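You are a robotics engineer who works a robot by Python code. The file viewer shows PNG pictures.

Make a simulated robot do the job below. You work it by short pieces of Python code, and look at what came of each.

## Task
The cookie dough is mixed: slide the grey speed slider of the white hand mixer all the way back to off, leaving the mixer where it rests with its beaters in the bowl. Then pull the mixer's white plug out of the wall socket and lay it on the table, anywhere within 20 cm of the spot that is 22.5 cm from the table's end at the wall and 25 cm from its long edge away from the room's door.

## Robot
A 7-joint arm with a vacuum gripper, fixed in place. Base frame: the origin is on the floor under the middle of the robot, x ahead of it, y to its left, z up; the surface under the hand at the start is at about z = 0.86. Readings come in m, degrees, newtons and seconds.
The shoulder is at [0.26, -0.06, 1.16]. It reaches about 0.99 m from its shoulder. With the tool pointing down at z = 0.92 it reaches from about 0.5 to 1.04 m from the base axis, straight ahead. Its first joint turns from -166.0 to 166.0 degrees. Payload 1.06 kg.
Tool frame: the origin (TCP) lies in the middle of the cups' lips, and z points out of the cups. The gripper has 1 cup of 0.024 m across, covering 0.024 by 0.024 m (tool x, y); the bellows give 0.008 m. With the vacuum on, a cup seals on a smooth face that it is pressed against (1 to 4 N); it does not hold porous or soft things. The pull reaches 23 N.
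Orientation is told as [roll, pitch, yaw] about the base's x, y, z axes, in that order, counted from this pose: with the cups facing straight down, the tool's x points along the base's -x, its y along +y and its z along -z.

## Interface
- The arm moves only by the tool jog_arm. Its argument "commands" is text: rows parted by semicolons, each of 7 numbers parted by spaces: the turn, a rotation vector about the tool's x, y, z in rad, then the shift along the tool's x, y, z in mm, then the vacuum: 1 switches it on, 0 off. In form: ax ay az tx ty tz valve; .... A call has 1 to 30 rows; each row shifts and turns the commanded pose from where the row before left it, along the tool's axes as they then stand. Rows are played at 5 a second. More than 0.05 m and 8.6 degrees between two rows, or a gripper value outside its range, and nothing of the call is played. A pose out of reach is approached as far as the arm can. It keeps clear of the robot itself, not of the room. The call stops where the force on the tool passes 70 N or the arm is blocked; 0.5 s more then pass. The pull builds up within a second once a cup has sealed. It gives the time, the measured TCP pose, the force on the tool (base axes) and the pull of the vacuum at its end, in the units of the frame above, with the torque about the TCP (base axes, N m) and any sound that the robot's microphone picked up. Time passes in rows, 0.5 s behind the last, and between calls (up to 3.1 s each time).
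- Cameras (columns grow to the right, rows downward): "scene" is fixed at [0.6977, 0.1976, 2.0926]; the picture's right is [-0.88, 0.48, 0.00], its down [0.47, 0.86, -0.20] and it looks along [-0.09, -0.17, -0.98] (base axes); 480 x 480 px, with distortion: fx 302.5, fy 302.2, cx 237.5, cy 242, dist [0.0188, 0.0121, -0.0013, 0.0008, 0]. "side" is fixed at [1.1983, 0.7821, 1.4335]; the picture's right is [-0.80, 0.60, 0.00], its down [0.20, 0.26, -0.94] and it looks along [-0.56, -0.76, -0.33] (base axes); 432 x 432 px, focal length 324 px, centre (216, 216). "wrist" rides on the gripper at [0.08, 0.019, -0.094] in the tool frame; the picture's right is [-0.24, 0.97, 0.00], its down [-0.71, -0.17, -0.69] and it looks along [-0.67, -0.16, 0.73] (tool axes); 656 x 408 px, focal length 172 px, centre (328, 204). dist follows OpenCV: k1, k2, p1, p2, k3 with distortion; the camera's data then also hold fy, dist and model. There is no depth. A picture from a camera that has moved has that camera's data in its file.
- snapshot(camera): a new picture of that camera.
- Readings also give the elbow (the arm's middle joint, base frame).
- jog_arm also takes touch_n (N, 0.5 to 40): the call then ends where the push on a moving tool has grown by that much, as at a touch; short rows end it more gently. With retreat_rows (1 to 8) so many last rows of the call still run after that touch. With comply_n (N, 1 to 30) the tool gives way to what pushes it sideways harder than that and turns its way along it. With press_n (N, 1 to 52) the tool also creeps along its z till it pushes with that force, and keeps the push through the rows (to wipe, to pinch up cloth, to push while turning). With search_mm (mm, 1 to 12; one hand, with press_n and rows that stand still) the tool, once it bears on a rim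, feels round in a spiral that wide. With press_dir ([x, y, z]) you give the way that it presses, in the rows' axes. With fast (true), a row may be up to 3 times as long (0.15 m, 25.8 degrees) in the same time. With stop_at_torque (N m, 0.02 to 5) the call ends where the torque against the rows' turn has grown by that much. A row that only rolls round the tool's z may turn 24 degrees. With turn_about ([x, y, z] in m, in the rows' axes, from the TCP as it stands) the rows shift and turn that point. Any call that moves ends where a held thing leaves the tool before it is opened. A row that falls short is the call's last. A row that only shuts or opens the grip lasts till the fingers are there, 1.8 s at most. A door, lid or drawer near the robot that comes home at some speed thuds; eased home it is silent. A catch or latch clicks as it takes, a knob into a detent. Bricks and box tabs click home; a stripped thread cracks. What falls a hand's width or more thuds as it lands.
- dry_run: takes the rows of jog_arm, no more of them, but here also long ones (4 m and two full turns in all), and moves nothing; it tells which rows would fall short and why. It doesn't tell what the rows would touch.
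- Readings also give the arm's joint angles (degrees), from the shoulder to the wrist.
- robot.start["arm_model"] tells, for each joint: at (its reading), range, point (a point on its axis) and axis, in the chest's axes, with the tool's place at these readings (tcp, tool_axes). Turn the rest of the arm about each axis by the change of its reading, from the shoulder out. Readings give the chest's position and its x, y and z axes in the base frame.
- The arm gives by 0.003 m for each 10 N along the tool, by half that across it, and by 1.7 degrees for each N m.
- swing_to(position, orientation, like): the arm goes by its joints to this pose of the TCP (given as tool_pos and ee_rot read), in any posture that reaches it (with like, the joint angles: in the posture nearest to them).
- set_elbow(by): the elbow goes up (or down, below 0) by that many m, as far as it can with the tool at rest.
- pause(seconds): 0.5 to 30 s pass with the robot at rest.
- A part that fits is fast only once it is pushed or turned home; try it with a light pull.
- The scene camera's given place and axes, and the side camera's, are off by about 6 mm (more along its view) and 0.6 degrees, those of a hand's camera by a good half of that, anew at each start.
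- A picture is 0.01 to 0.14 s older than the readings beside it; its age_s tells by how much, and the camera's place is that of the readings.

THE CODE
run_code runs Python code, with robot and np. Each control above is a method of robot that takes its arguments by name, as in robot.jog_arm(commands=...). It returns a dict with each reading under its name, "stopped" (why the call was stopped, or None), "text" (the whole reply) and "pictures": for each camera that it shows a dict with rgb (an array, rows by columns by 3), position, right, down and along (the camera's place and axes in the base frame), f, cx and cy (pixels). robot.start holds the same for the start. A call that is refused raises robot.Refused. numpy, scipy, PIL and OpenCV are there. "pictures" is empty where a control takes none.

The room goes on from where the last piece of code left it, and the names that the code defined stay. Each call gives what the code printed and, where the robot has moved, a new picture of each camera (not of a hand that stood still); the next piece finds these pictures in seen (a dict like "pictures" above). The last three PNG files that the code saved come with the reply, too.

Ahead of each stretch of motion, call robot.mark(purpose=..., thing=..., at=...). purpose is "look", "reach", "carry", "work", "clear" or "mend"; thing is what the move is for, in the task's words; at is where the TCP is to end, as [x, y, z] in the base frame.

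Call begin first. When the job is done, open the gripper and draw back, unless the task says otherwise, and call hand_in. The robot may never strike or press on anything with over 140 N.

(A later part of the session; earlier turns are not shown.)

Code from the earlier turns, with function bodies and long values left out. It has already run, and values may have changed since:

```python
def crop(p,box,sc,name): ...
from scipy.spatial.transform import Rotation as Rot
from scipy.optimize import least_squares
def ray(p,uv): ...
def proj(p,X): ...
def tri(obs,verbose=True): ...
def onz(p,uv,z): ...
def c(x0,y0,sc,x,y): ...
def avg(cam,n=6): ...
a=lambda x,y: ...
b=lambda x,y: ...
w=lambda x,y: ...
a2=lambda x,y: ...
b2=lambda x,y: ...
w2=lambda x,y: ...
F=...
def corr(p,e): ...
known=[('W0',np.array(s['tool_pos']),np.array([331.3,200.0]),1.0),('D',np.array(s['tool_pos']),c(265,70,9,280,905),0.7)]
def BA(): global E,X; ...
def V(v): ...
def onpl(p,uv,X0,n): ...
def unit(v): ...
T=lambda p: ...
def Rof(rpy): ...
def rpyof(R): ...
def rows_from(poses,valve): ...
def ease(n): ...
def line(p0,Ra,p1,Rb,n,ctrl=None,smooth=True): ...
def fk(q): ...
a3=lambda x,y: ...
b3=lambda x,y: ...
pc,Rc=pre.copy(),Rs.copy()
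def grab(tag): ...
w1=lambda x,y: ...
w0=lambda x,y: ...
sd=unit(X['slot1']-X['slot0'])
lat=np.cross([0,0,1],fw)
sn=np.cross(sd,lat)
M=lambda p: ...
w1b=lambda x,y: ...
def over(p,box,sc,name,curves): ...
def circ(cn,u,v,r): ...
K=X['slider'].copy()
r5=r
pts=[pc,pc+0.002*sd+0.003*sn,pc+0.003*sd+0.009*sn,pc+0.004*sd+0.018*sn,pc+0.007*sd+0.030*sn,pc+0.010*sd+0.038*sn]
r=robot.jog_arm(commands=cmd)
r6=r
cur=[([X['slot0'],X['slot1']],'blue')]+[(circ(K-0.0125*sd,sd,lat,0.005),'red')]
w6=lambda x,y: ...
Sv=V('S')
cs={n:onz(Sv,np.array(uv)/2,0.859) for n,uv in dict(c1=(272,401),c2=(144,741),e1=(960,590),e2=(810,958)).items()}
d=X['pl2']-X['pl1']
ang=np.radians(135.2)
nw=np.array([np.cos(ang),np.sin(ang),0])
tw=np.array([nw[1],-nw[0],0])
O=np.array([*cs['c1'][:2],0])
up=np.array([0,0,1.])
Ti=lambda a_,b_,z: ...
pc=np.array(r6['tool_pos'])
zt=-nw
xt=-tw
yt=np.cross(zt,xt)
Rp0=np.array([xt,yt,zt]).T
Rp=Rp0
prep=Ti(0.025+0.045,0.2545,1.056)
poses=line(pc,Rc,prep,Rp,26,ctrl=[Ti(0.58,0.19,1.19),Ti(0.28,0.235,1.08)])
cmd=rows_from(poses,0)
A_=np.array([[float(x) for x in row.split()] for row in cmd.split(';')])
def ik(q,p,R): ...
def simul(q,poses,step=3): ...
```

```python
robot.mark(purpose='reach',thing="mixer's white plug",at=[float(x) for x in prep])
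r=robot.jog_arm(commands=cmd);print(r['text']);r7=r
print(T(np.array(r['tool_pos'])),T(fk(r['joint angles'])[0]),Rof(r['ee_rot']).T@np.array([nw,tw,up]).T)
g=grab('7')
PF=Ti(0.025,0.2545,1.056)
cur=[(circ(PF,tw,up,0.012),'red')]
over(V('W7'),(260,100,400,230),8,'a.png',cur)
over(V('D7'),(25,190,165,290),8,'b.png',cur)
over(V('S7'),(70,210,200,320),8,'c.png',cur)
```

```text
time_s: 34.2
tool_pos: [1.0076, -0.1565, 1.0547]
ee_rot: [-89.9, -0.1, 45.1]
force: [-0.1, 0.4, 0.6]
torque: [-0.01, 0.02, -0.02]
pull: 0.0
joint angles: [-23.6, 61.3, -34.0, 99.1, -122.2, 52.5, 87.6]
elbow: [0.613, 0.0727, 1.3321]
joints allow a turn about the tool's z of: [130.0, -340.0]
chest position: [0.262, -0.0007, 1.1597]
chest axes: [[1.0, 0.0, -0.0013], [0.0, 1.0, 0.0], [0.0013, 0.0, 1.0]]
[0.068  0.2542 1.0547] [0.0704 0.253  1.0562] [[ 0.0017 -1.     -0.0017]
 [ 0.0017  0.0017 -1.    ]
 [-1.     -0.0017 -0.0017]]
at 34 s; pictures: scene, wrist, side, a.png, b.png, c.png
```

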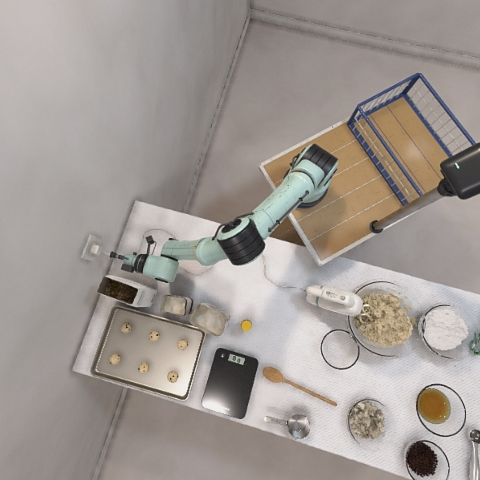

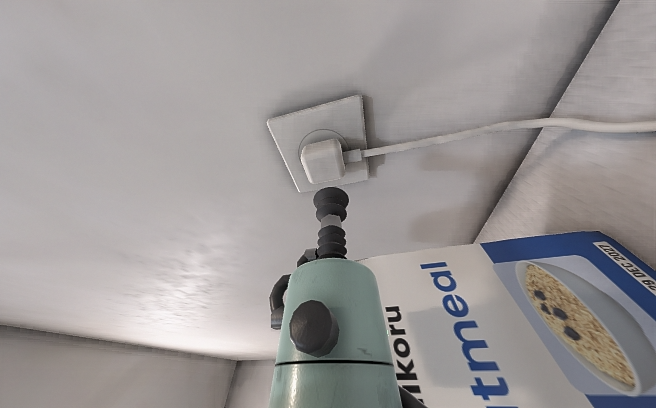

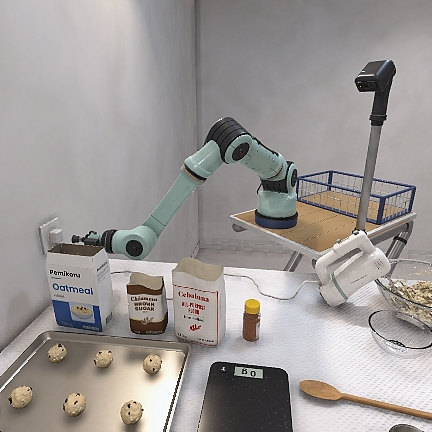

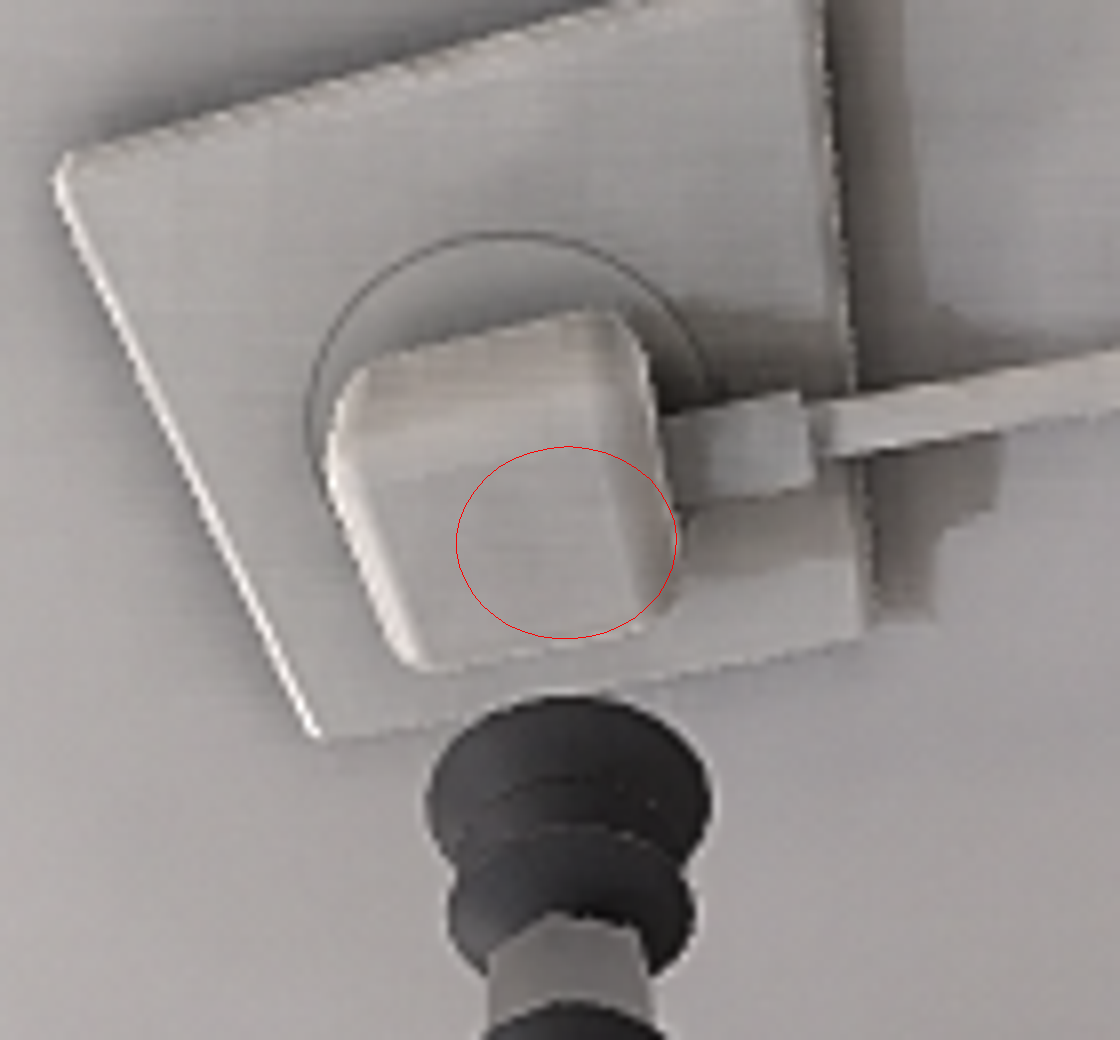

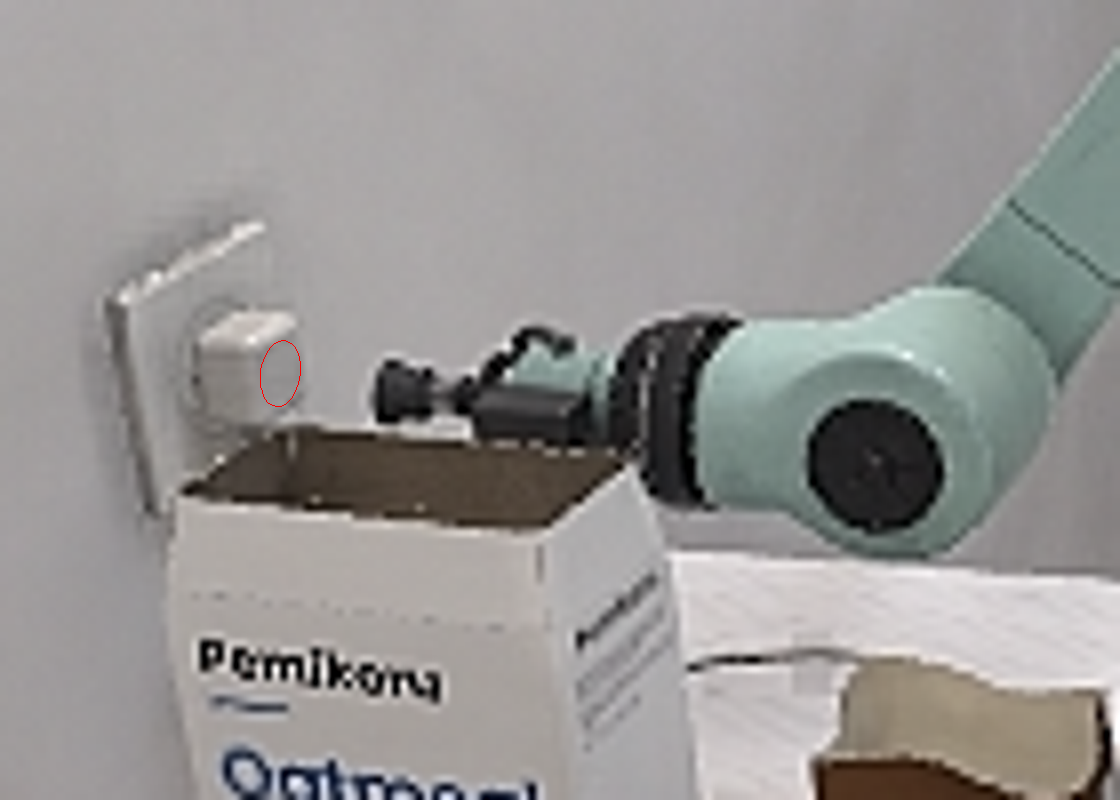

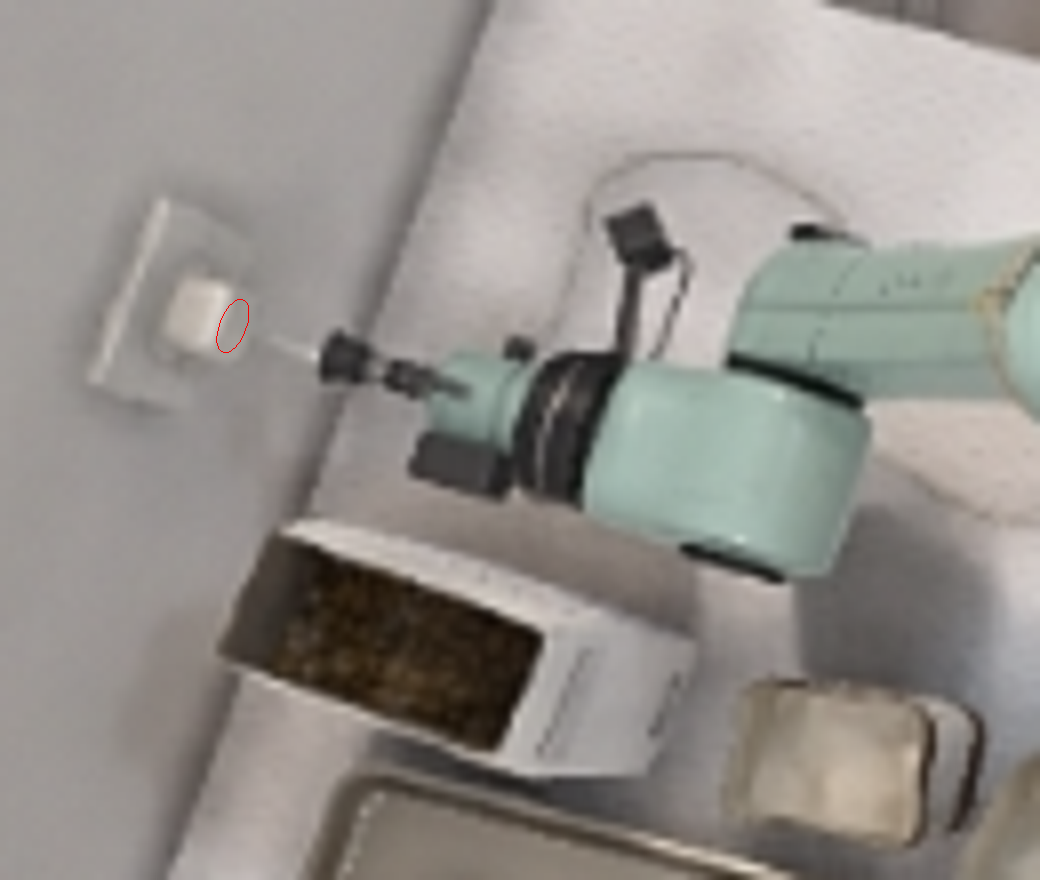

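```python
w7=lambda x,y:c(260,100,8,x,y)
p7=np.array(r7['tool_pos'])
print(proj(V('D7'),p7),c(25,190,8,388,390),proj(V('S7'),p7),c(70,210,8,334,357),proj(V('W7'),p7))
known.append(('D',p7,c(25,190,8,388,390),0.5));known.append(('S',p7,c(70,210,8,334,357),0.5))
F['pl1']['W7']=w7(62,185);F['pl2']['W7']=w7(316,740)
F['cart3'].pop('D',None)
wa=lambda x,y:c(190,175,6,x,y)
F['cap']['W1']=wa(213,263);F['d1']['W1']=wa(334,305);F['d2']['W1']=wa(458,301);F['d3']['W1']=wa(471,335);F['d4']['W1']=wa(353,339);F['send']['W1']=wa(1182,338)
import io,contextlib
with contextlib.redirect_stdout(io.StringIO()) as f: BA()
print('\n'.join(l for l in f.getvalue().split('\n') if l[:2] in('sc','si','wr','pl','D ','S ','W0','ca')))
for n in ['plugtop','pl1','pl2']: print(n,T(X[n]))
im=g['W']['rgb'].astype(float); im=np.clip((im-110)*3,0,255).astype(np.uint8)
crop(im,(290,120,370,200),13,'a.png')
crop(g['W'],(255,85,385,205),8,'b.png')
```

```text
[ 73.973  237.9999] [ 73.5  238.75] [111.004  254.0909] [111.75  254.625] [333.1996 201.1352]
scene [ 0.8043  0.6586 -5.1886] [-0.0856 -0.1663  0.2852]
side [ 1.0565 -0.8951  3.9416] [-0.2348  0.1128 -0.1156]
wrist [-2.5195 -2.7209  4.9758] [-0.3439 -0.0849 -0.1057]
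plugtop [ 1.0368 -0.1864  1.0756] {'S': (-0.2, 0.0), 'D': (0.1, 0.0), 'W0': (-0.0, -0.0)}
pl1 [ 1.0264 -0.2336  1.1021] {'S': (0.2, 0.1), 'D': (-0.1, -0.2), 'W0': (-0.0, 0.1), 'W7': (0.0, -0.0)}
pl2 [ 1.0825 -0.1768  1.1022] {'S': (-0.3, -0.1), 'D': (0.2, -0.2), 'W7': (0.1, 0.1)}
cap [0.7135 0.2883 0.9633] {'S': (0.3, -0.1), 'D': (-0.0, 0.3), 'W0': (-0.0, -0.3), 'W1': (-0.2, 0.3)}
cart1 [ 0.3552 -0.2151  0.9737] {'S': (0.4, 0.1), 'D': (-0.4, 0.1), 'W0': (-0.0, 0.0)}
cart3 [0.3549 0.0454 0.9766] {'S': (-0.1, 0.2), 'W0': (-0.0, -0.0)}
cart4 [0.3543 0.1327 0.9739] {'D': (-0.5, -0.1), 'W0': (0.1, -0.1)}
cart2 [ 0.3548 -0.1307  0.9734] {'S': (-0.0, 0.0), 'W0': (-0.0, -0.0)}
W0 [ 0.0977 -0.7839]
D [-0.3225  0.1824]
D [ 0.2057 -0.323 ]
D [0.1925 0.6364]
S [-0.4056 -0.1851]
plugtop [0.0263 0.2536 1.0756]
pl1 [0.0004 0.2128 1.1021]
pl2 [0.0006 0.2926 1.1022]
at 34 s; pictures: a.png, b.png
```

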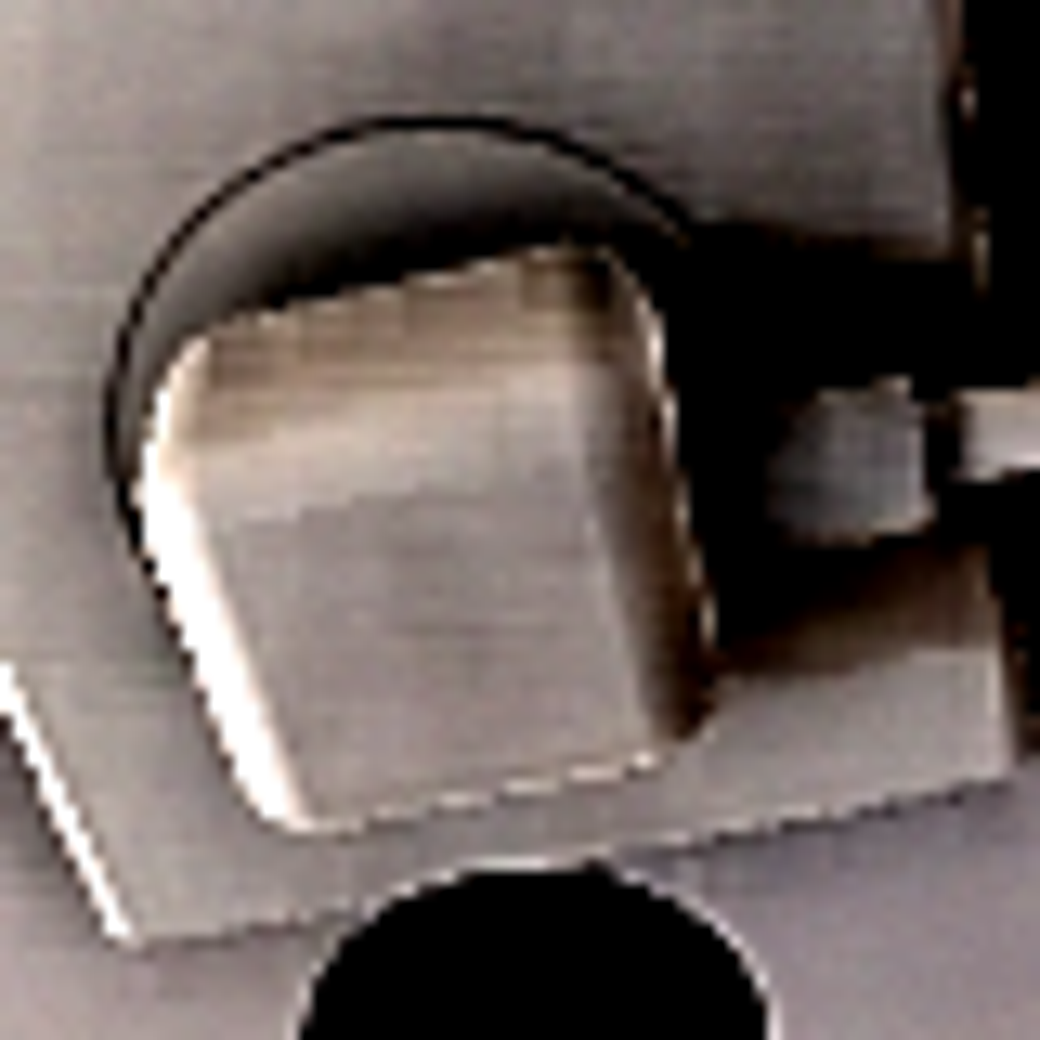

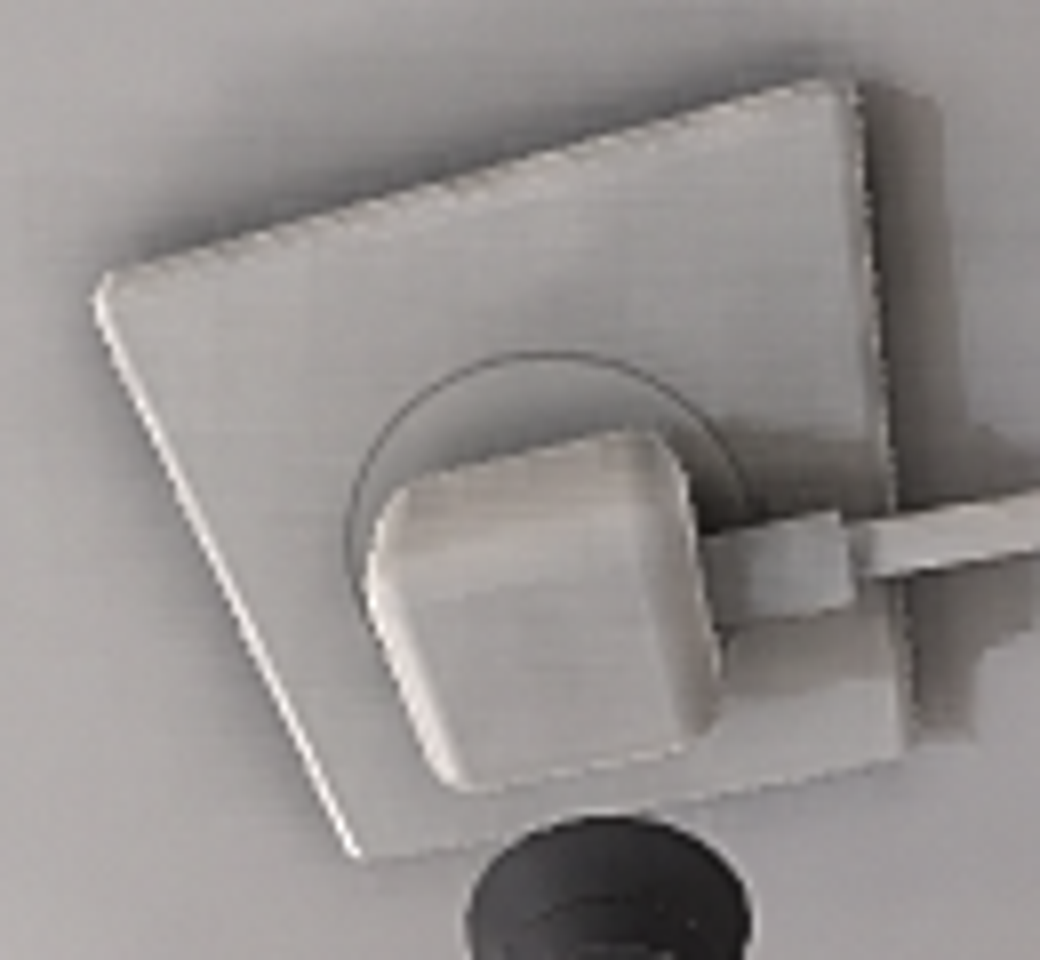

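```python
Wv=V('W7')
wb=lambda x,y:c(255,85,8,x,y); wc=lambda x,y:c(290,120,13,x,y)
pl=[T(onpl(Wv,wb(*uv),Ti(0.0005,0,0),nw)) for uv in [(93,303),(858,95),(908,758),(354,862)]]
print(np.array(pl),np.mean(pl,0))
rg=np.array([T(onpl(Wv,wc(*uv),Ti(0.0005,0,0),nw))[1:] for uv in [(125,520),(111,420),(135,310),(200,215),(310,143),(430,121),(550,142),(640,195),(690,245)]])
o=least_squares(lambda x:np.linalg.norm(rg-x[:2],axis=1)-x[2],[.253,1.06,.02]);print(o.x,o.fun*1000)
for d in (0.024,0.026,0.028):
    fc=np.array([T(onpl(Wv,wc(*uv),Ti(d,0,0),nw)) for uv in [(218,530),(588,445),(650,755),(315,820)]])
    print(d,fc.mean(0),fc[:,1:].round(4).tolist())
print('cup ray',T(onpl(Wv,np.array([331.3,200.0]),p7,nw)),T(p7))
```

```text
[[0.0005 0.2124 1.1029]
 [0.0005 0.2122 1.0208]
 [0.0005 0.2931 1.0221]
 [0.0005 0.2928 1.1027]] [0.0005 0.2526 1.0621]
[0.253  1.0628 0.0245] [ 0.229  -0.1051 -0.1933 -0.1228  0.092   0.1565  0.1688 -0.0604 -0.1647]
0.024 [0.024  0.255  1.0623] [[0.243, 1.0745], [0.2428, 1.0496], [0.2672, 1.0502], [0.2671, 1.0751]]
0.026 [0.026  0.2538 1.062 ] [[0.242, 1.074], [0.2418, 1.0494], [0.2658, 1.05], [0.2657, 1.0745]]
0.028 [0.028  0.2526 1.0616] [[0.2409, 1.0734], [0.2407, 1.0493], [0.2644, 1.0499], [0.2643, 1.074]]
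cup ray [0.068  0.2531 1.0558] [0.068  0.2542 1.0547]
at 34 s; pictures: none, as the robot has not moved
```

```python
Rc=Rp.copy(); pc=p7.copy()
p1=pc-0.031*nw-0.0005*tw+0.0065*up
poses=line(pc,Rc,p1,Rc,4)
robot.mark(purpose='reach',thing="mixer's white plug",at=[float(x) for x in p1-0.012*nw])
r=robot.jog_arm(commands=rows_from(poses,0));print(r['text']);r8=r
g=grab('8');Wv=V('W8')
PF=Ti(0.027,0.253,1.062)
print(T(np.array(r['tool_pos'])))
def sq(cn,h): return [cn+h*(i*tw+j*up) for i,j in [(-1,-1),(-1,1),(1,1),(1,-1),(-1,-1)]]
cur=[(sq(PF,0.012),'red'),(sq(Ti(0.0005,0.2527,1.0621),0.0405),'blue')]
over(Wv,(260,100,400,230),8,'a.png',cur)
over(V('D8'),(30,205,100,265),14,'b.png',cur)
over(V('S8'),(70,210,200,320),8,'c.png',cur)
print('cup ray',T(onpl(Wv,np.array([331.3,200.0]),np.array(r['tool_pos']),nw)))
```

```text
time_s: 35.2
tool_pos: [1.0277, -0.1793, 1.0615]
ee_rot: [-89.9, -0.1, 45.1]
force: [-0.2, 1.0, -0.1]
torque: [-0.01, -0.01, 0.01]
pull: 0.0
joint angles: [-20.7, 62.2, -34.5, 94.7, -123.2, 49.9, 86.3]
elbow: [0.6239, 0.0543, 1.3262]
joints allow a turn about the tool's z of: [130.0, -340.0]
chest position: [0.262, -0.0008, 1.1597]
chest axes: [[1.0, 0.0001, -0.0013], [-0.0001, 1.0, 0.0001], [0.0013, -0.0001, 1.0]]
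[0.0377 0.2522 1.0615]
cup ray [0.0377 0.2527 1.0627]
at 35 s; pictures: scene, wrist, side, a.png, b.png, c.png
```

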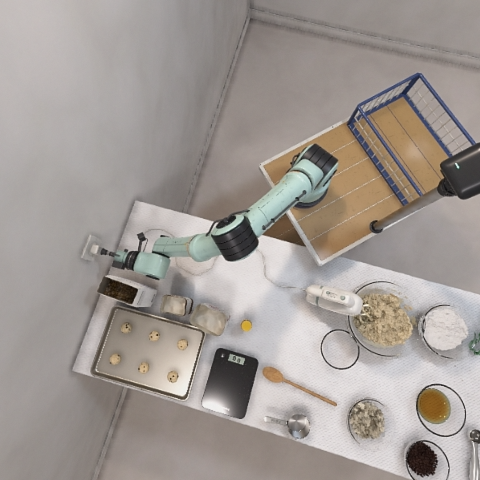

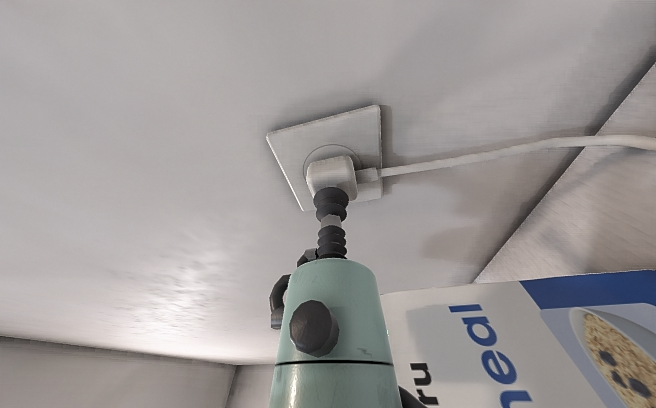

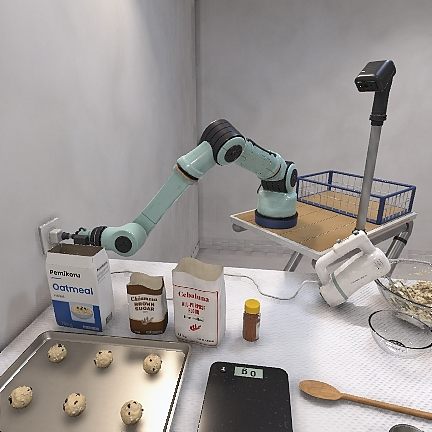

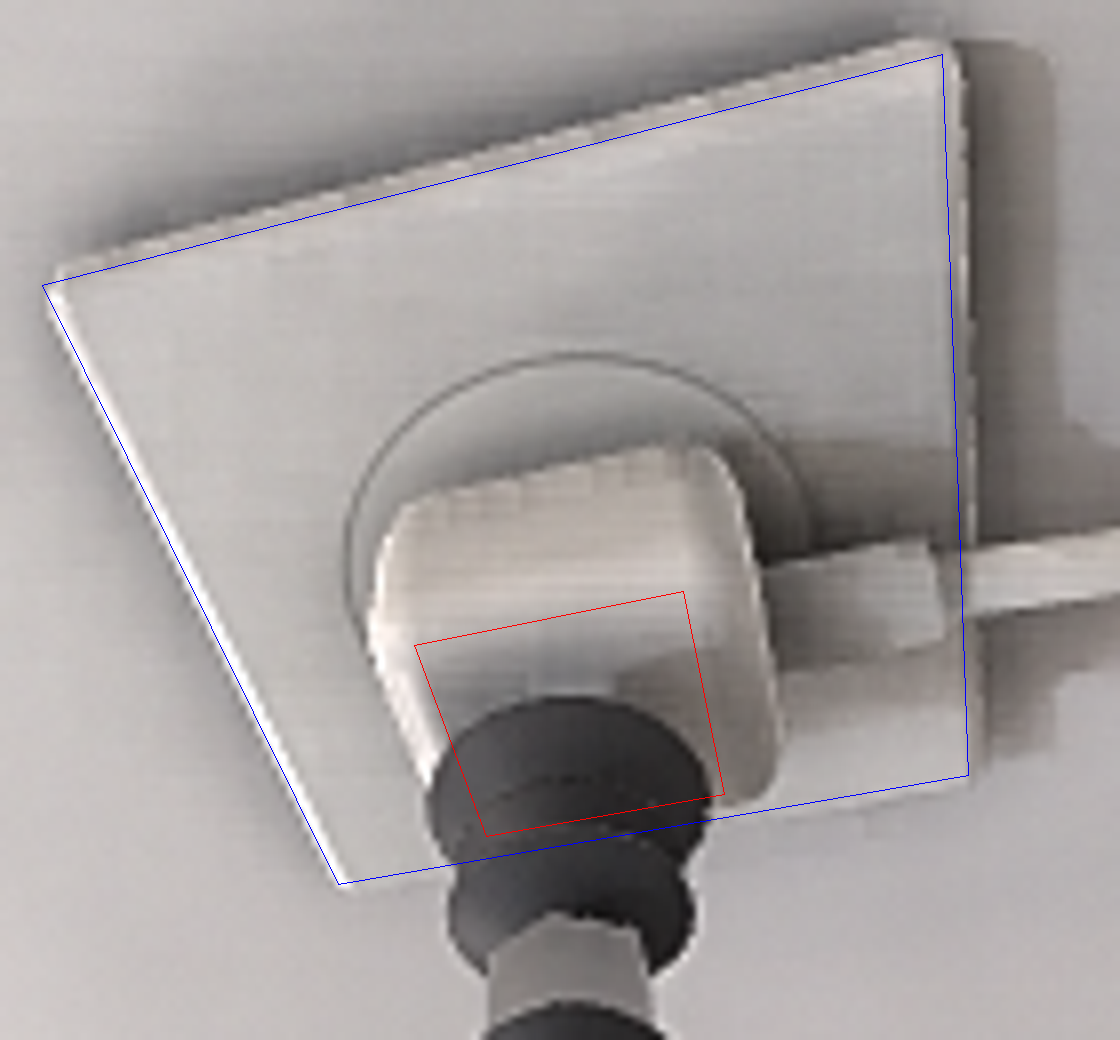

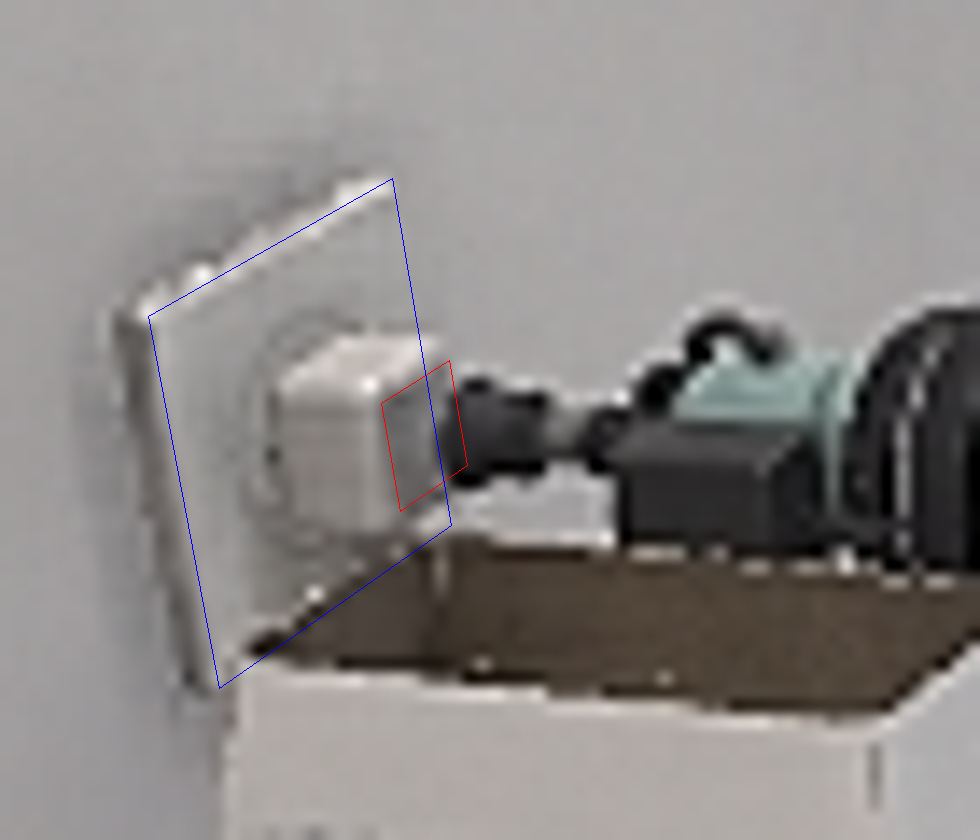

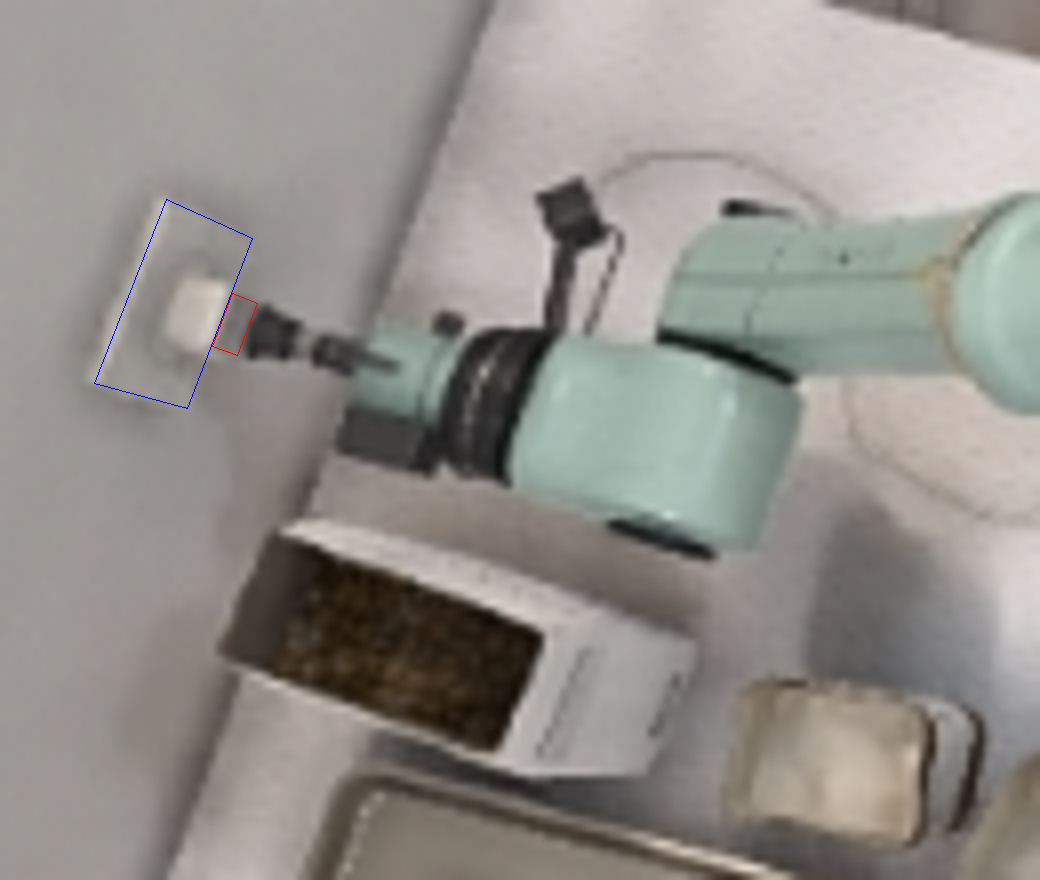

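```python
pc=np.array(r8['tool_pos'])
cor=0.0005*tw-0.0012*up
pts=[pc,pc-0.003*nw+cor*0.6,pc-0.006*nw+cor]+[pc-(0.006+0.0017*i)*nw+cor for i in range(1,8)]
r=robot.jog_arm(commands=rows_from([(p,Rc) for p in pts],1),touch_n=4);print(r['text']);r9=r
r=robot.pause(seconds=1.0);print(r['force'],r['torque'],r['pull'],T(np.array(r['tool_pos'])))
g=grab('9')
over(V('W9'),(260,110,400,240),8,'a.png',cur)
```

```text
time_s: 36.6
tool_pos: [1.0344, -0.1869, 1.0616]
ee_rot: [-89.9, 0.1, 45.1]
force: [2.2, -2.4, 0.5]
torque: [-0.05, -0.02, 0.04]
pull: 22.9
joint angles: [-19.7, 63.0, -34.5, 93.0, -123.2, 49.3, 85.9]
elbow: [0.6286, 0.0482, 1.3183]
joints allow a turn about the tool's z of: [130.0, -340.0]
chest position: [0.2602, 0.0006, 1.1598]
chest axes: [[1.0, 0.0, -0.001], [0.0, 1.0, -0.0006], [0.001, 0.0006, 1.0]]
stopped in row 4: the force on the tool changed by as much as was asked; the commanded pose now lies on the row's line, as far along as the tool got
[1.6, -2.5, 1.6] [-0.04, 0.01, 0.02] 23.1 [0.0277 0.2515 1.0616]
at 38 s; pictures: scene, wrist, side, a.png
```

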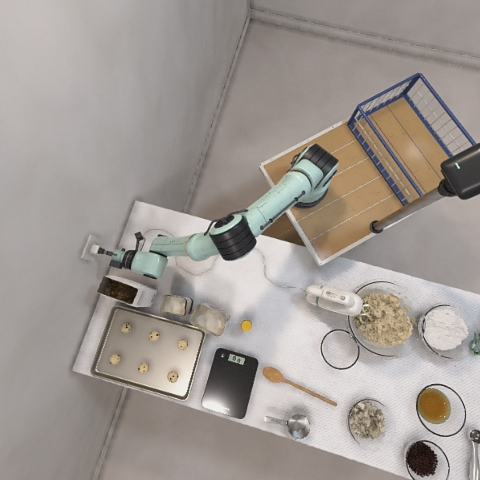

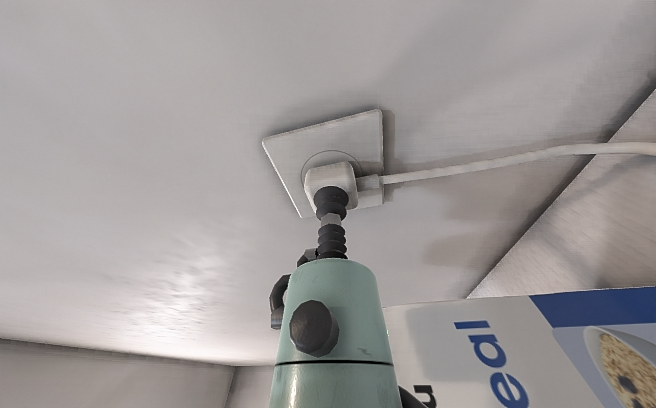

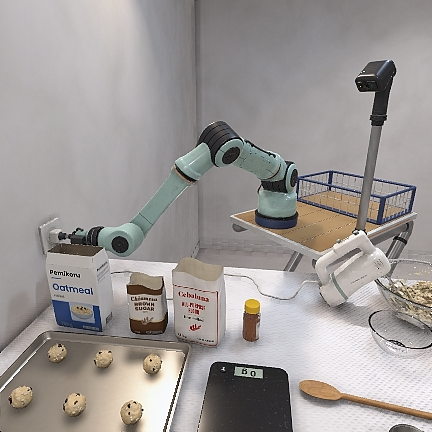

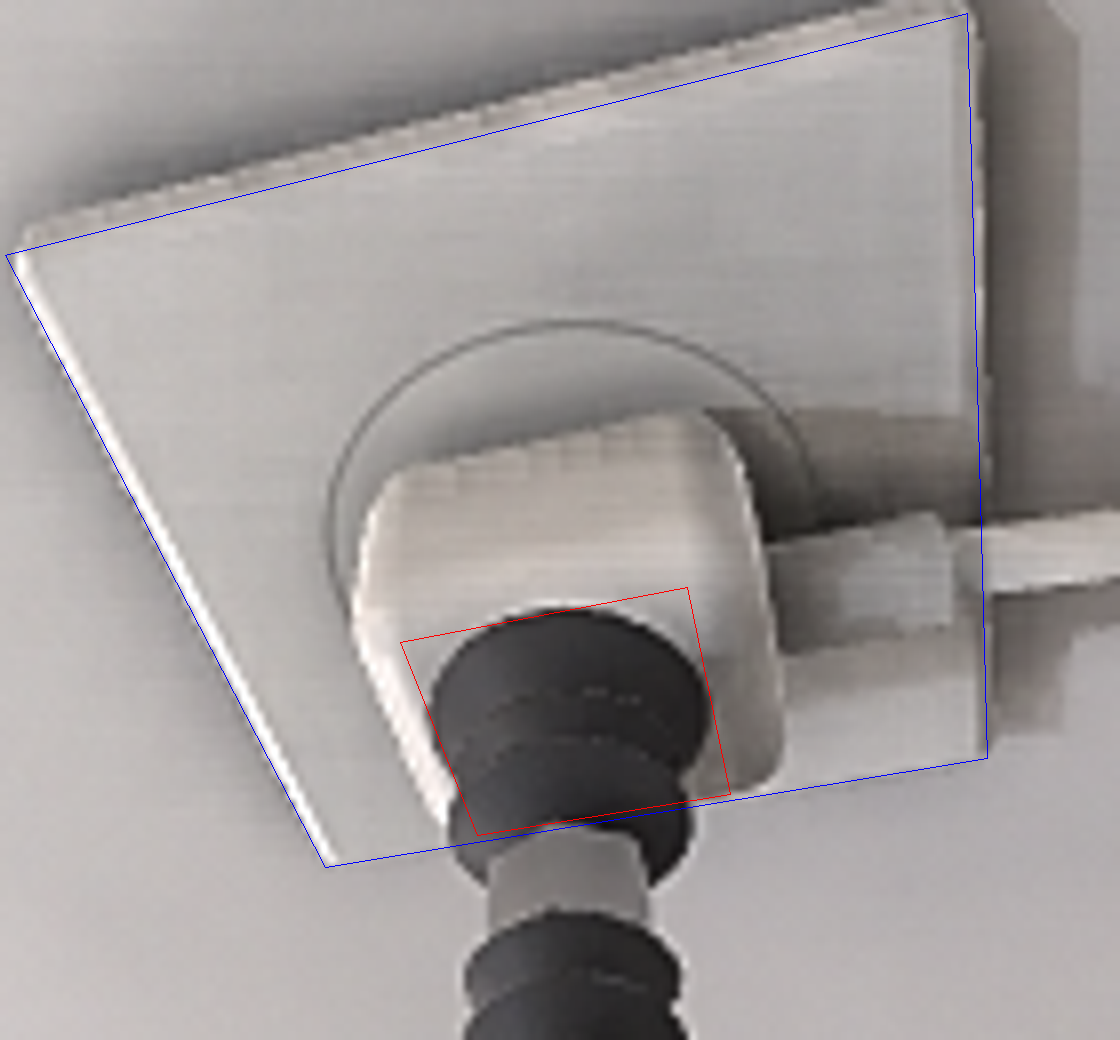

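```python
pc=np.array(r9['tool_pos'])
steps=[1.5]*8+[2.5]*8+[4,5,6,5,3]
pts=[pc+nw*d/1000 for d in np.r_[0,np.cumsum(steps)]]
robot.mark(purpose='work',thing="mixer's white plug",at=[float(x) for x in pts[-1]])
r=robot.jog_arm(commands=rows_from([(p,Rc) for p in pts],1));print(r['text']);r10=r
print(T(np.array(r['tool_pos'])))
g=grab('10')
crop(g['W'],(250,80,410,230),7,'a.png')
crop(g['D'],(30,205,110,265),13,'b.png')
crop(g['S'],(70,210,200,320),8,'c.png')
```

```text
time_s: 42.0
tool_pos: [0.9951, -0.145, 1.0609]
ee_rot: [-89.9, -0.1, 45.2]
force: [0.2, 0.5, -0.8]
torque: [-0.05, -0.05, 0.01]
pull: 22.6
joint angles: [-24.7, 59.5, -33.3, 101.8, -121.9, 53.9, 87.4]
elbow: [0.6068, 0.0749, 1.3423]
joints allow a turn about the tool's z of: [130.0, -340.0]
chest position: [0.2602, 0.0009, 1.1598]
chest axes: [[1.0, 0.0, -0.0009], [0.0, 1.0, -0.0008], [0.0009, 0.0008, 1.0]]
heard: pop
[0.085  0.2536 1.0609]
at 42 s; pictures: scene, wrist, side, a.png, b.png, c.png
```

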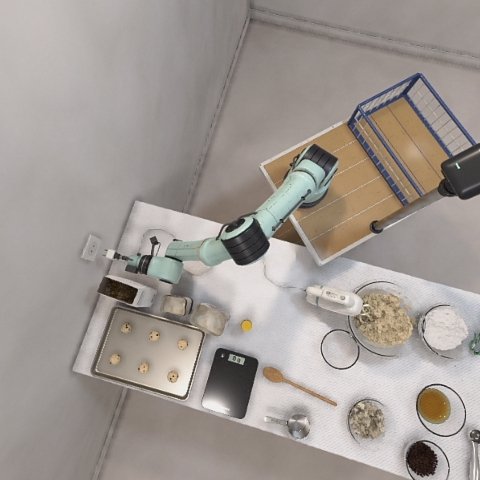

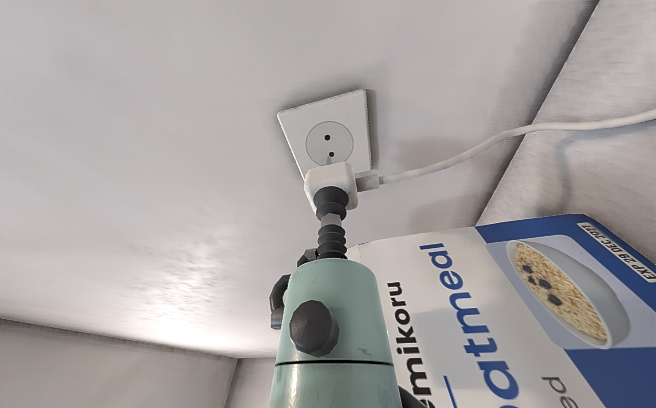

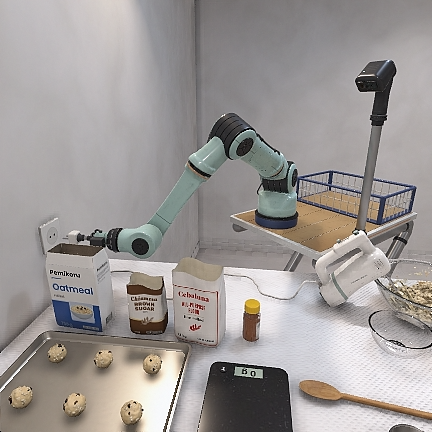

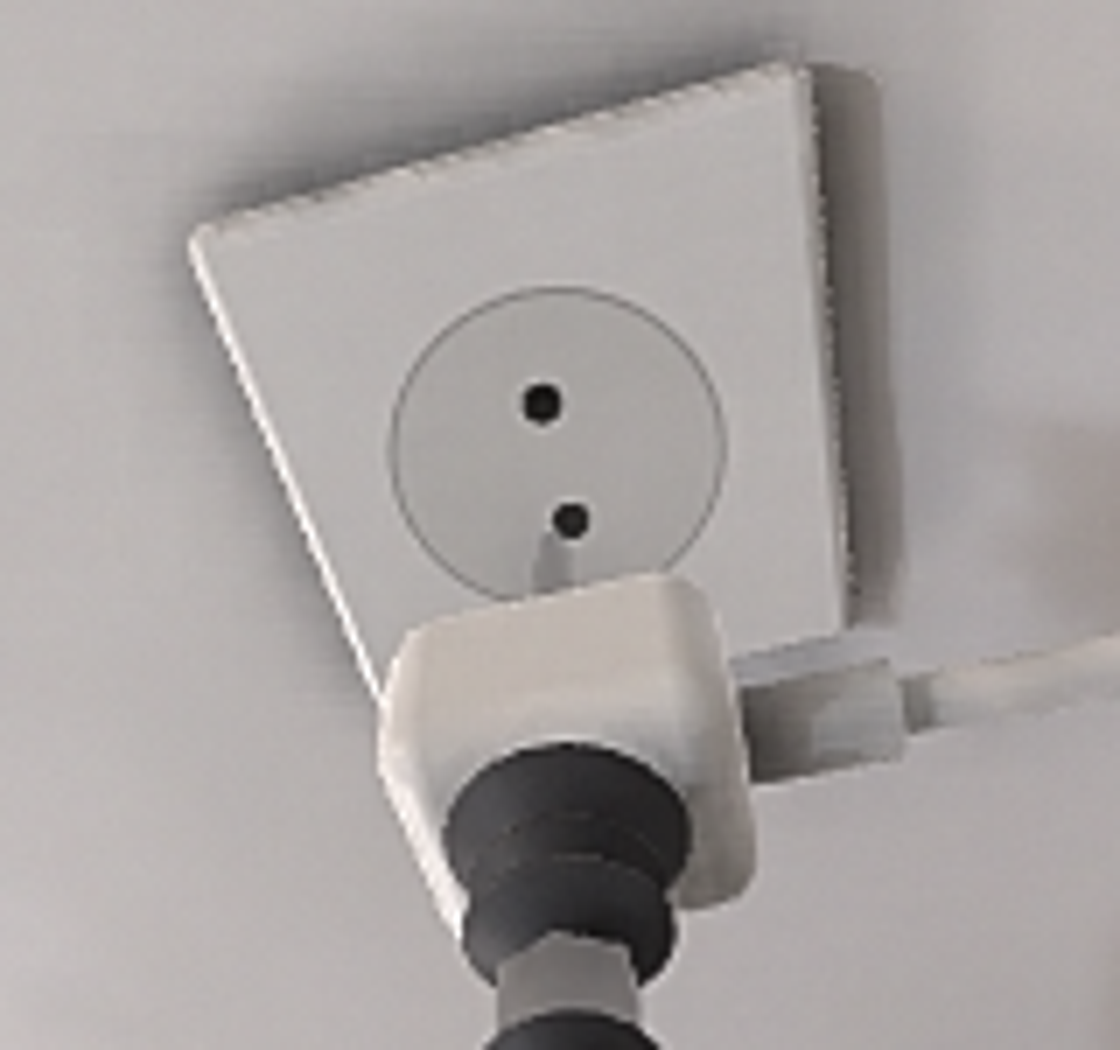

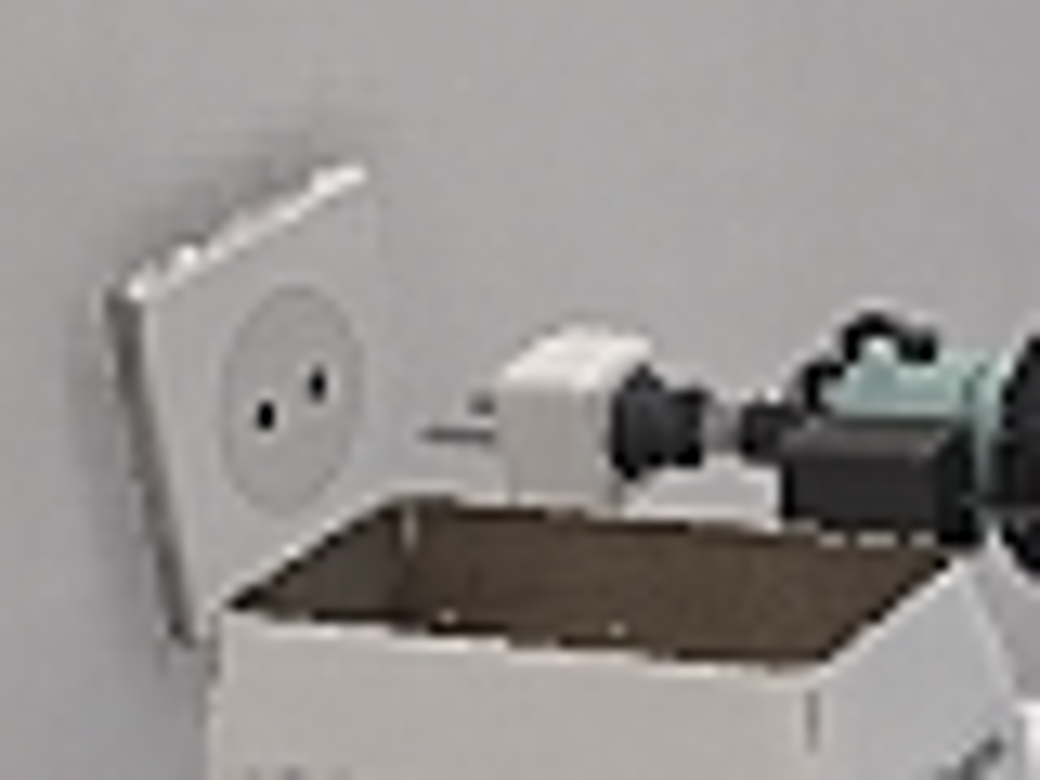

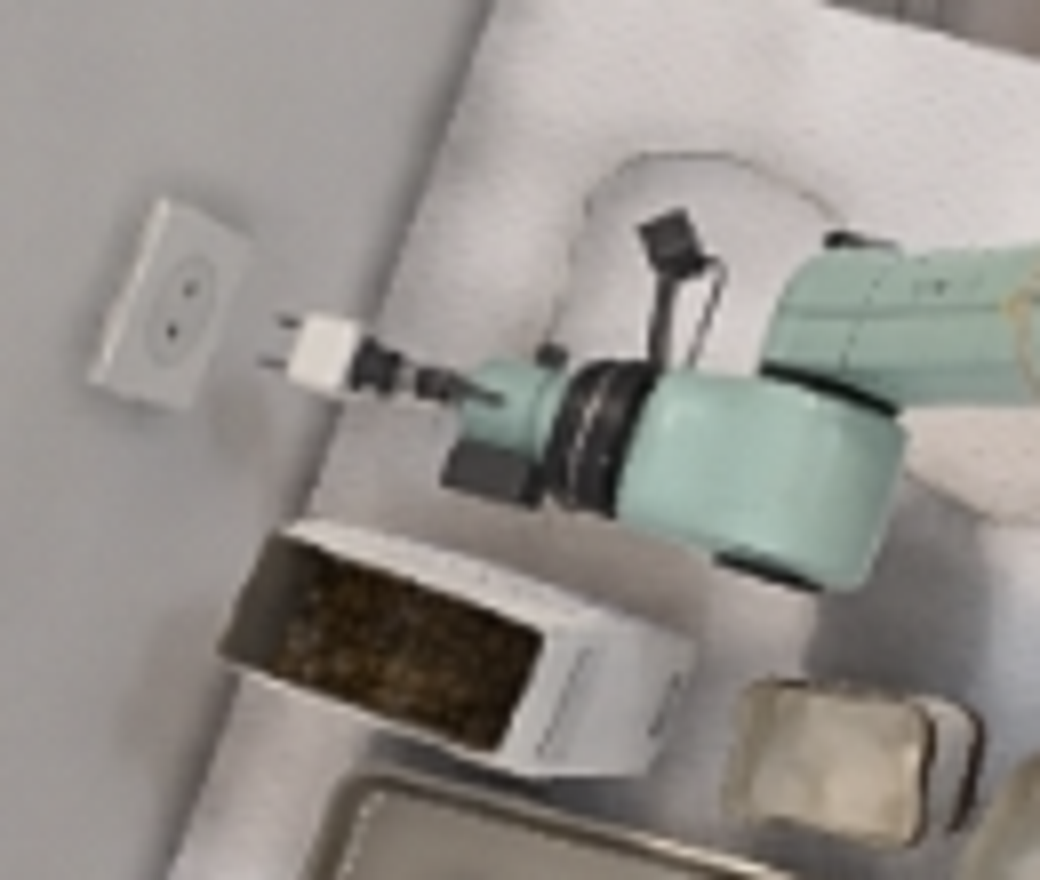

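```python
print('table z',X['tc'][2],X['neck'][2],X['ck1'][2],X['ck3'][2])
pc=np.array(r10['tool_pos'])
th=np.radians(30); yw=np.radians(28)
hd=-nw*np.cos(yw)+tw*np.sin(yw)
zt=hd*np.cos(th)-up*np.sin(th); xt=hd*np.sin(th)+up*np.cos(th); Rl=np.array([xt,np.cross(zt,xt),zt]).T
pl0=Ti(0.212,0.245,0.915)
print(np.degrees(Rot.from_matrix(Rc.T@Rl).magnitude()))
poses=line(pc,Rc,pl0,Rl,20,ctrl=[Ti(0.16,0.24,1.055),Ti(0.212,0.24,0.99)])
cmd=rows_from(poses,1)
A_=np.array([[float(x) for x in row.split()] for row in cmd.split(';')]);print(np.linalg.norm(A_[:,3:6],axis=1).max(),np.degrees(np.linalg.norm(A_[:,:3],axis=1).max()))
ext=poses+[(pl0-0.028*up,Rl)]
simul(r10['joint angles'],ext)
print(robot.dry_run(commands=rows_from(ext,1))['text'])
```

```text
table z 0.8644705115847412 0.8687314199480818 0.8792196746885605 0.8788601563185475
103.59400233359372
14.256934382959052 7.102687154770771
0 [ -25.   60.  -33.  101. -122.   54.   87.] tcp [0.085 0.254 1.061] wr [0.283 0.254 1.061] wr2 [0.283 0.144 1.056] el [0.52 0.14 1.34]
3 [ -26.   59.  -35.  106. -128.   54.   85.] tcp [0.103 0.25  1.058] wr [0.301 0.238 1.06 ] wr2 [0.294 0.128 1.065] el [0.53 0.14 1.35]
6 [ -29.   57.  -38.  112. -139.   54.   80.] tcp [0.134 0.246 1.047] wr [0.329 0.21  1.056] wr2 [0.308 0.105 1.079] el [0.54 0.14 1.36]
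9 [ -32.   56.  -41.  117. -151.   54.   73.] tcp [0.167 0.243 1.024] wr [0.354 0.183 1.049] wr2 [0.318 0.088 1.09 ] el [0.56 0.14 1.36]
12 [ -34.   58.  -44.  119. -163.   50.   64.] tcp [0.193 0.242 0.991] wr [0.368 0.165 1.039] wr2 [0.318 0.084 1.095] el [0.57 0.15 1.36]
15 [ -35.   60.  -45.  117. -173.   45.   56.] tcp [0.207 0.243 0.954] wr [0.371 0.159 1.028] wr2 [0.309 0.096 1.093] el [0.57 0.16 1.34]
18 [ -35.   62.  -46.  114. -180.   40.   50.] tcp [0.212 0.244 0.925] wr [0.366 0.162 1.018] wr2 [0.298 0.112 1.088] el [0.57 0.16 1.33]
21 [ -35.   67.  -45.  112. -180.   39.   49.] tcp [0.212 0.245 0.887] wr [0.363 0.164 0.986] wr2 [0.293 0.12  1.058] el [0.57 0.18 1.3 ]
every row is in reach
at 42 s; pictures: scene, wrist, side
```

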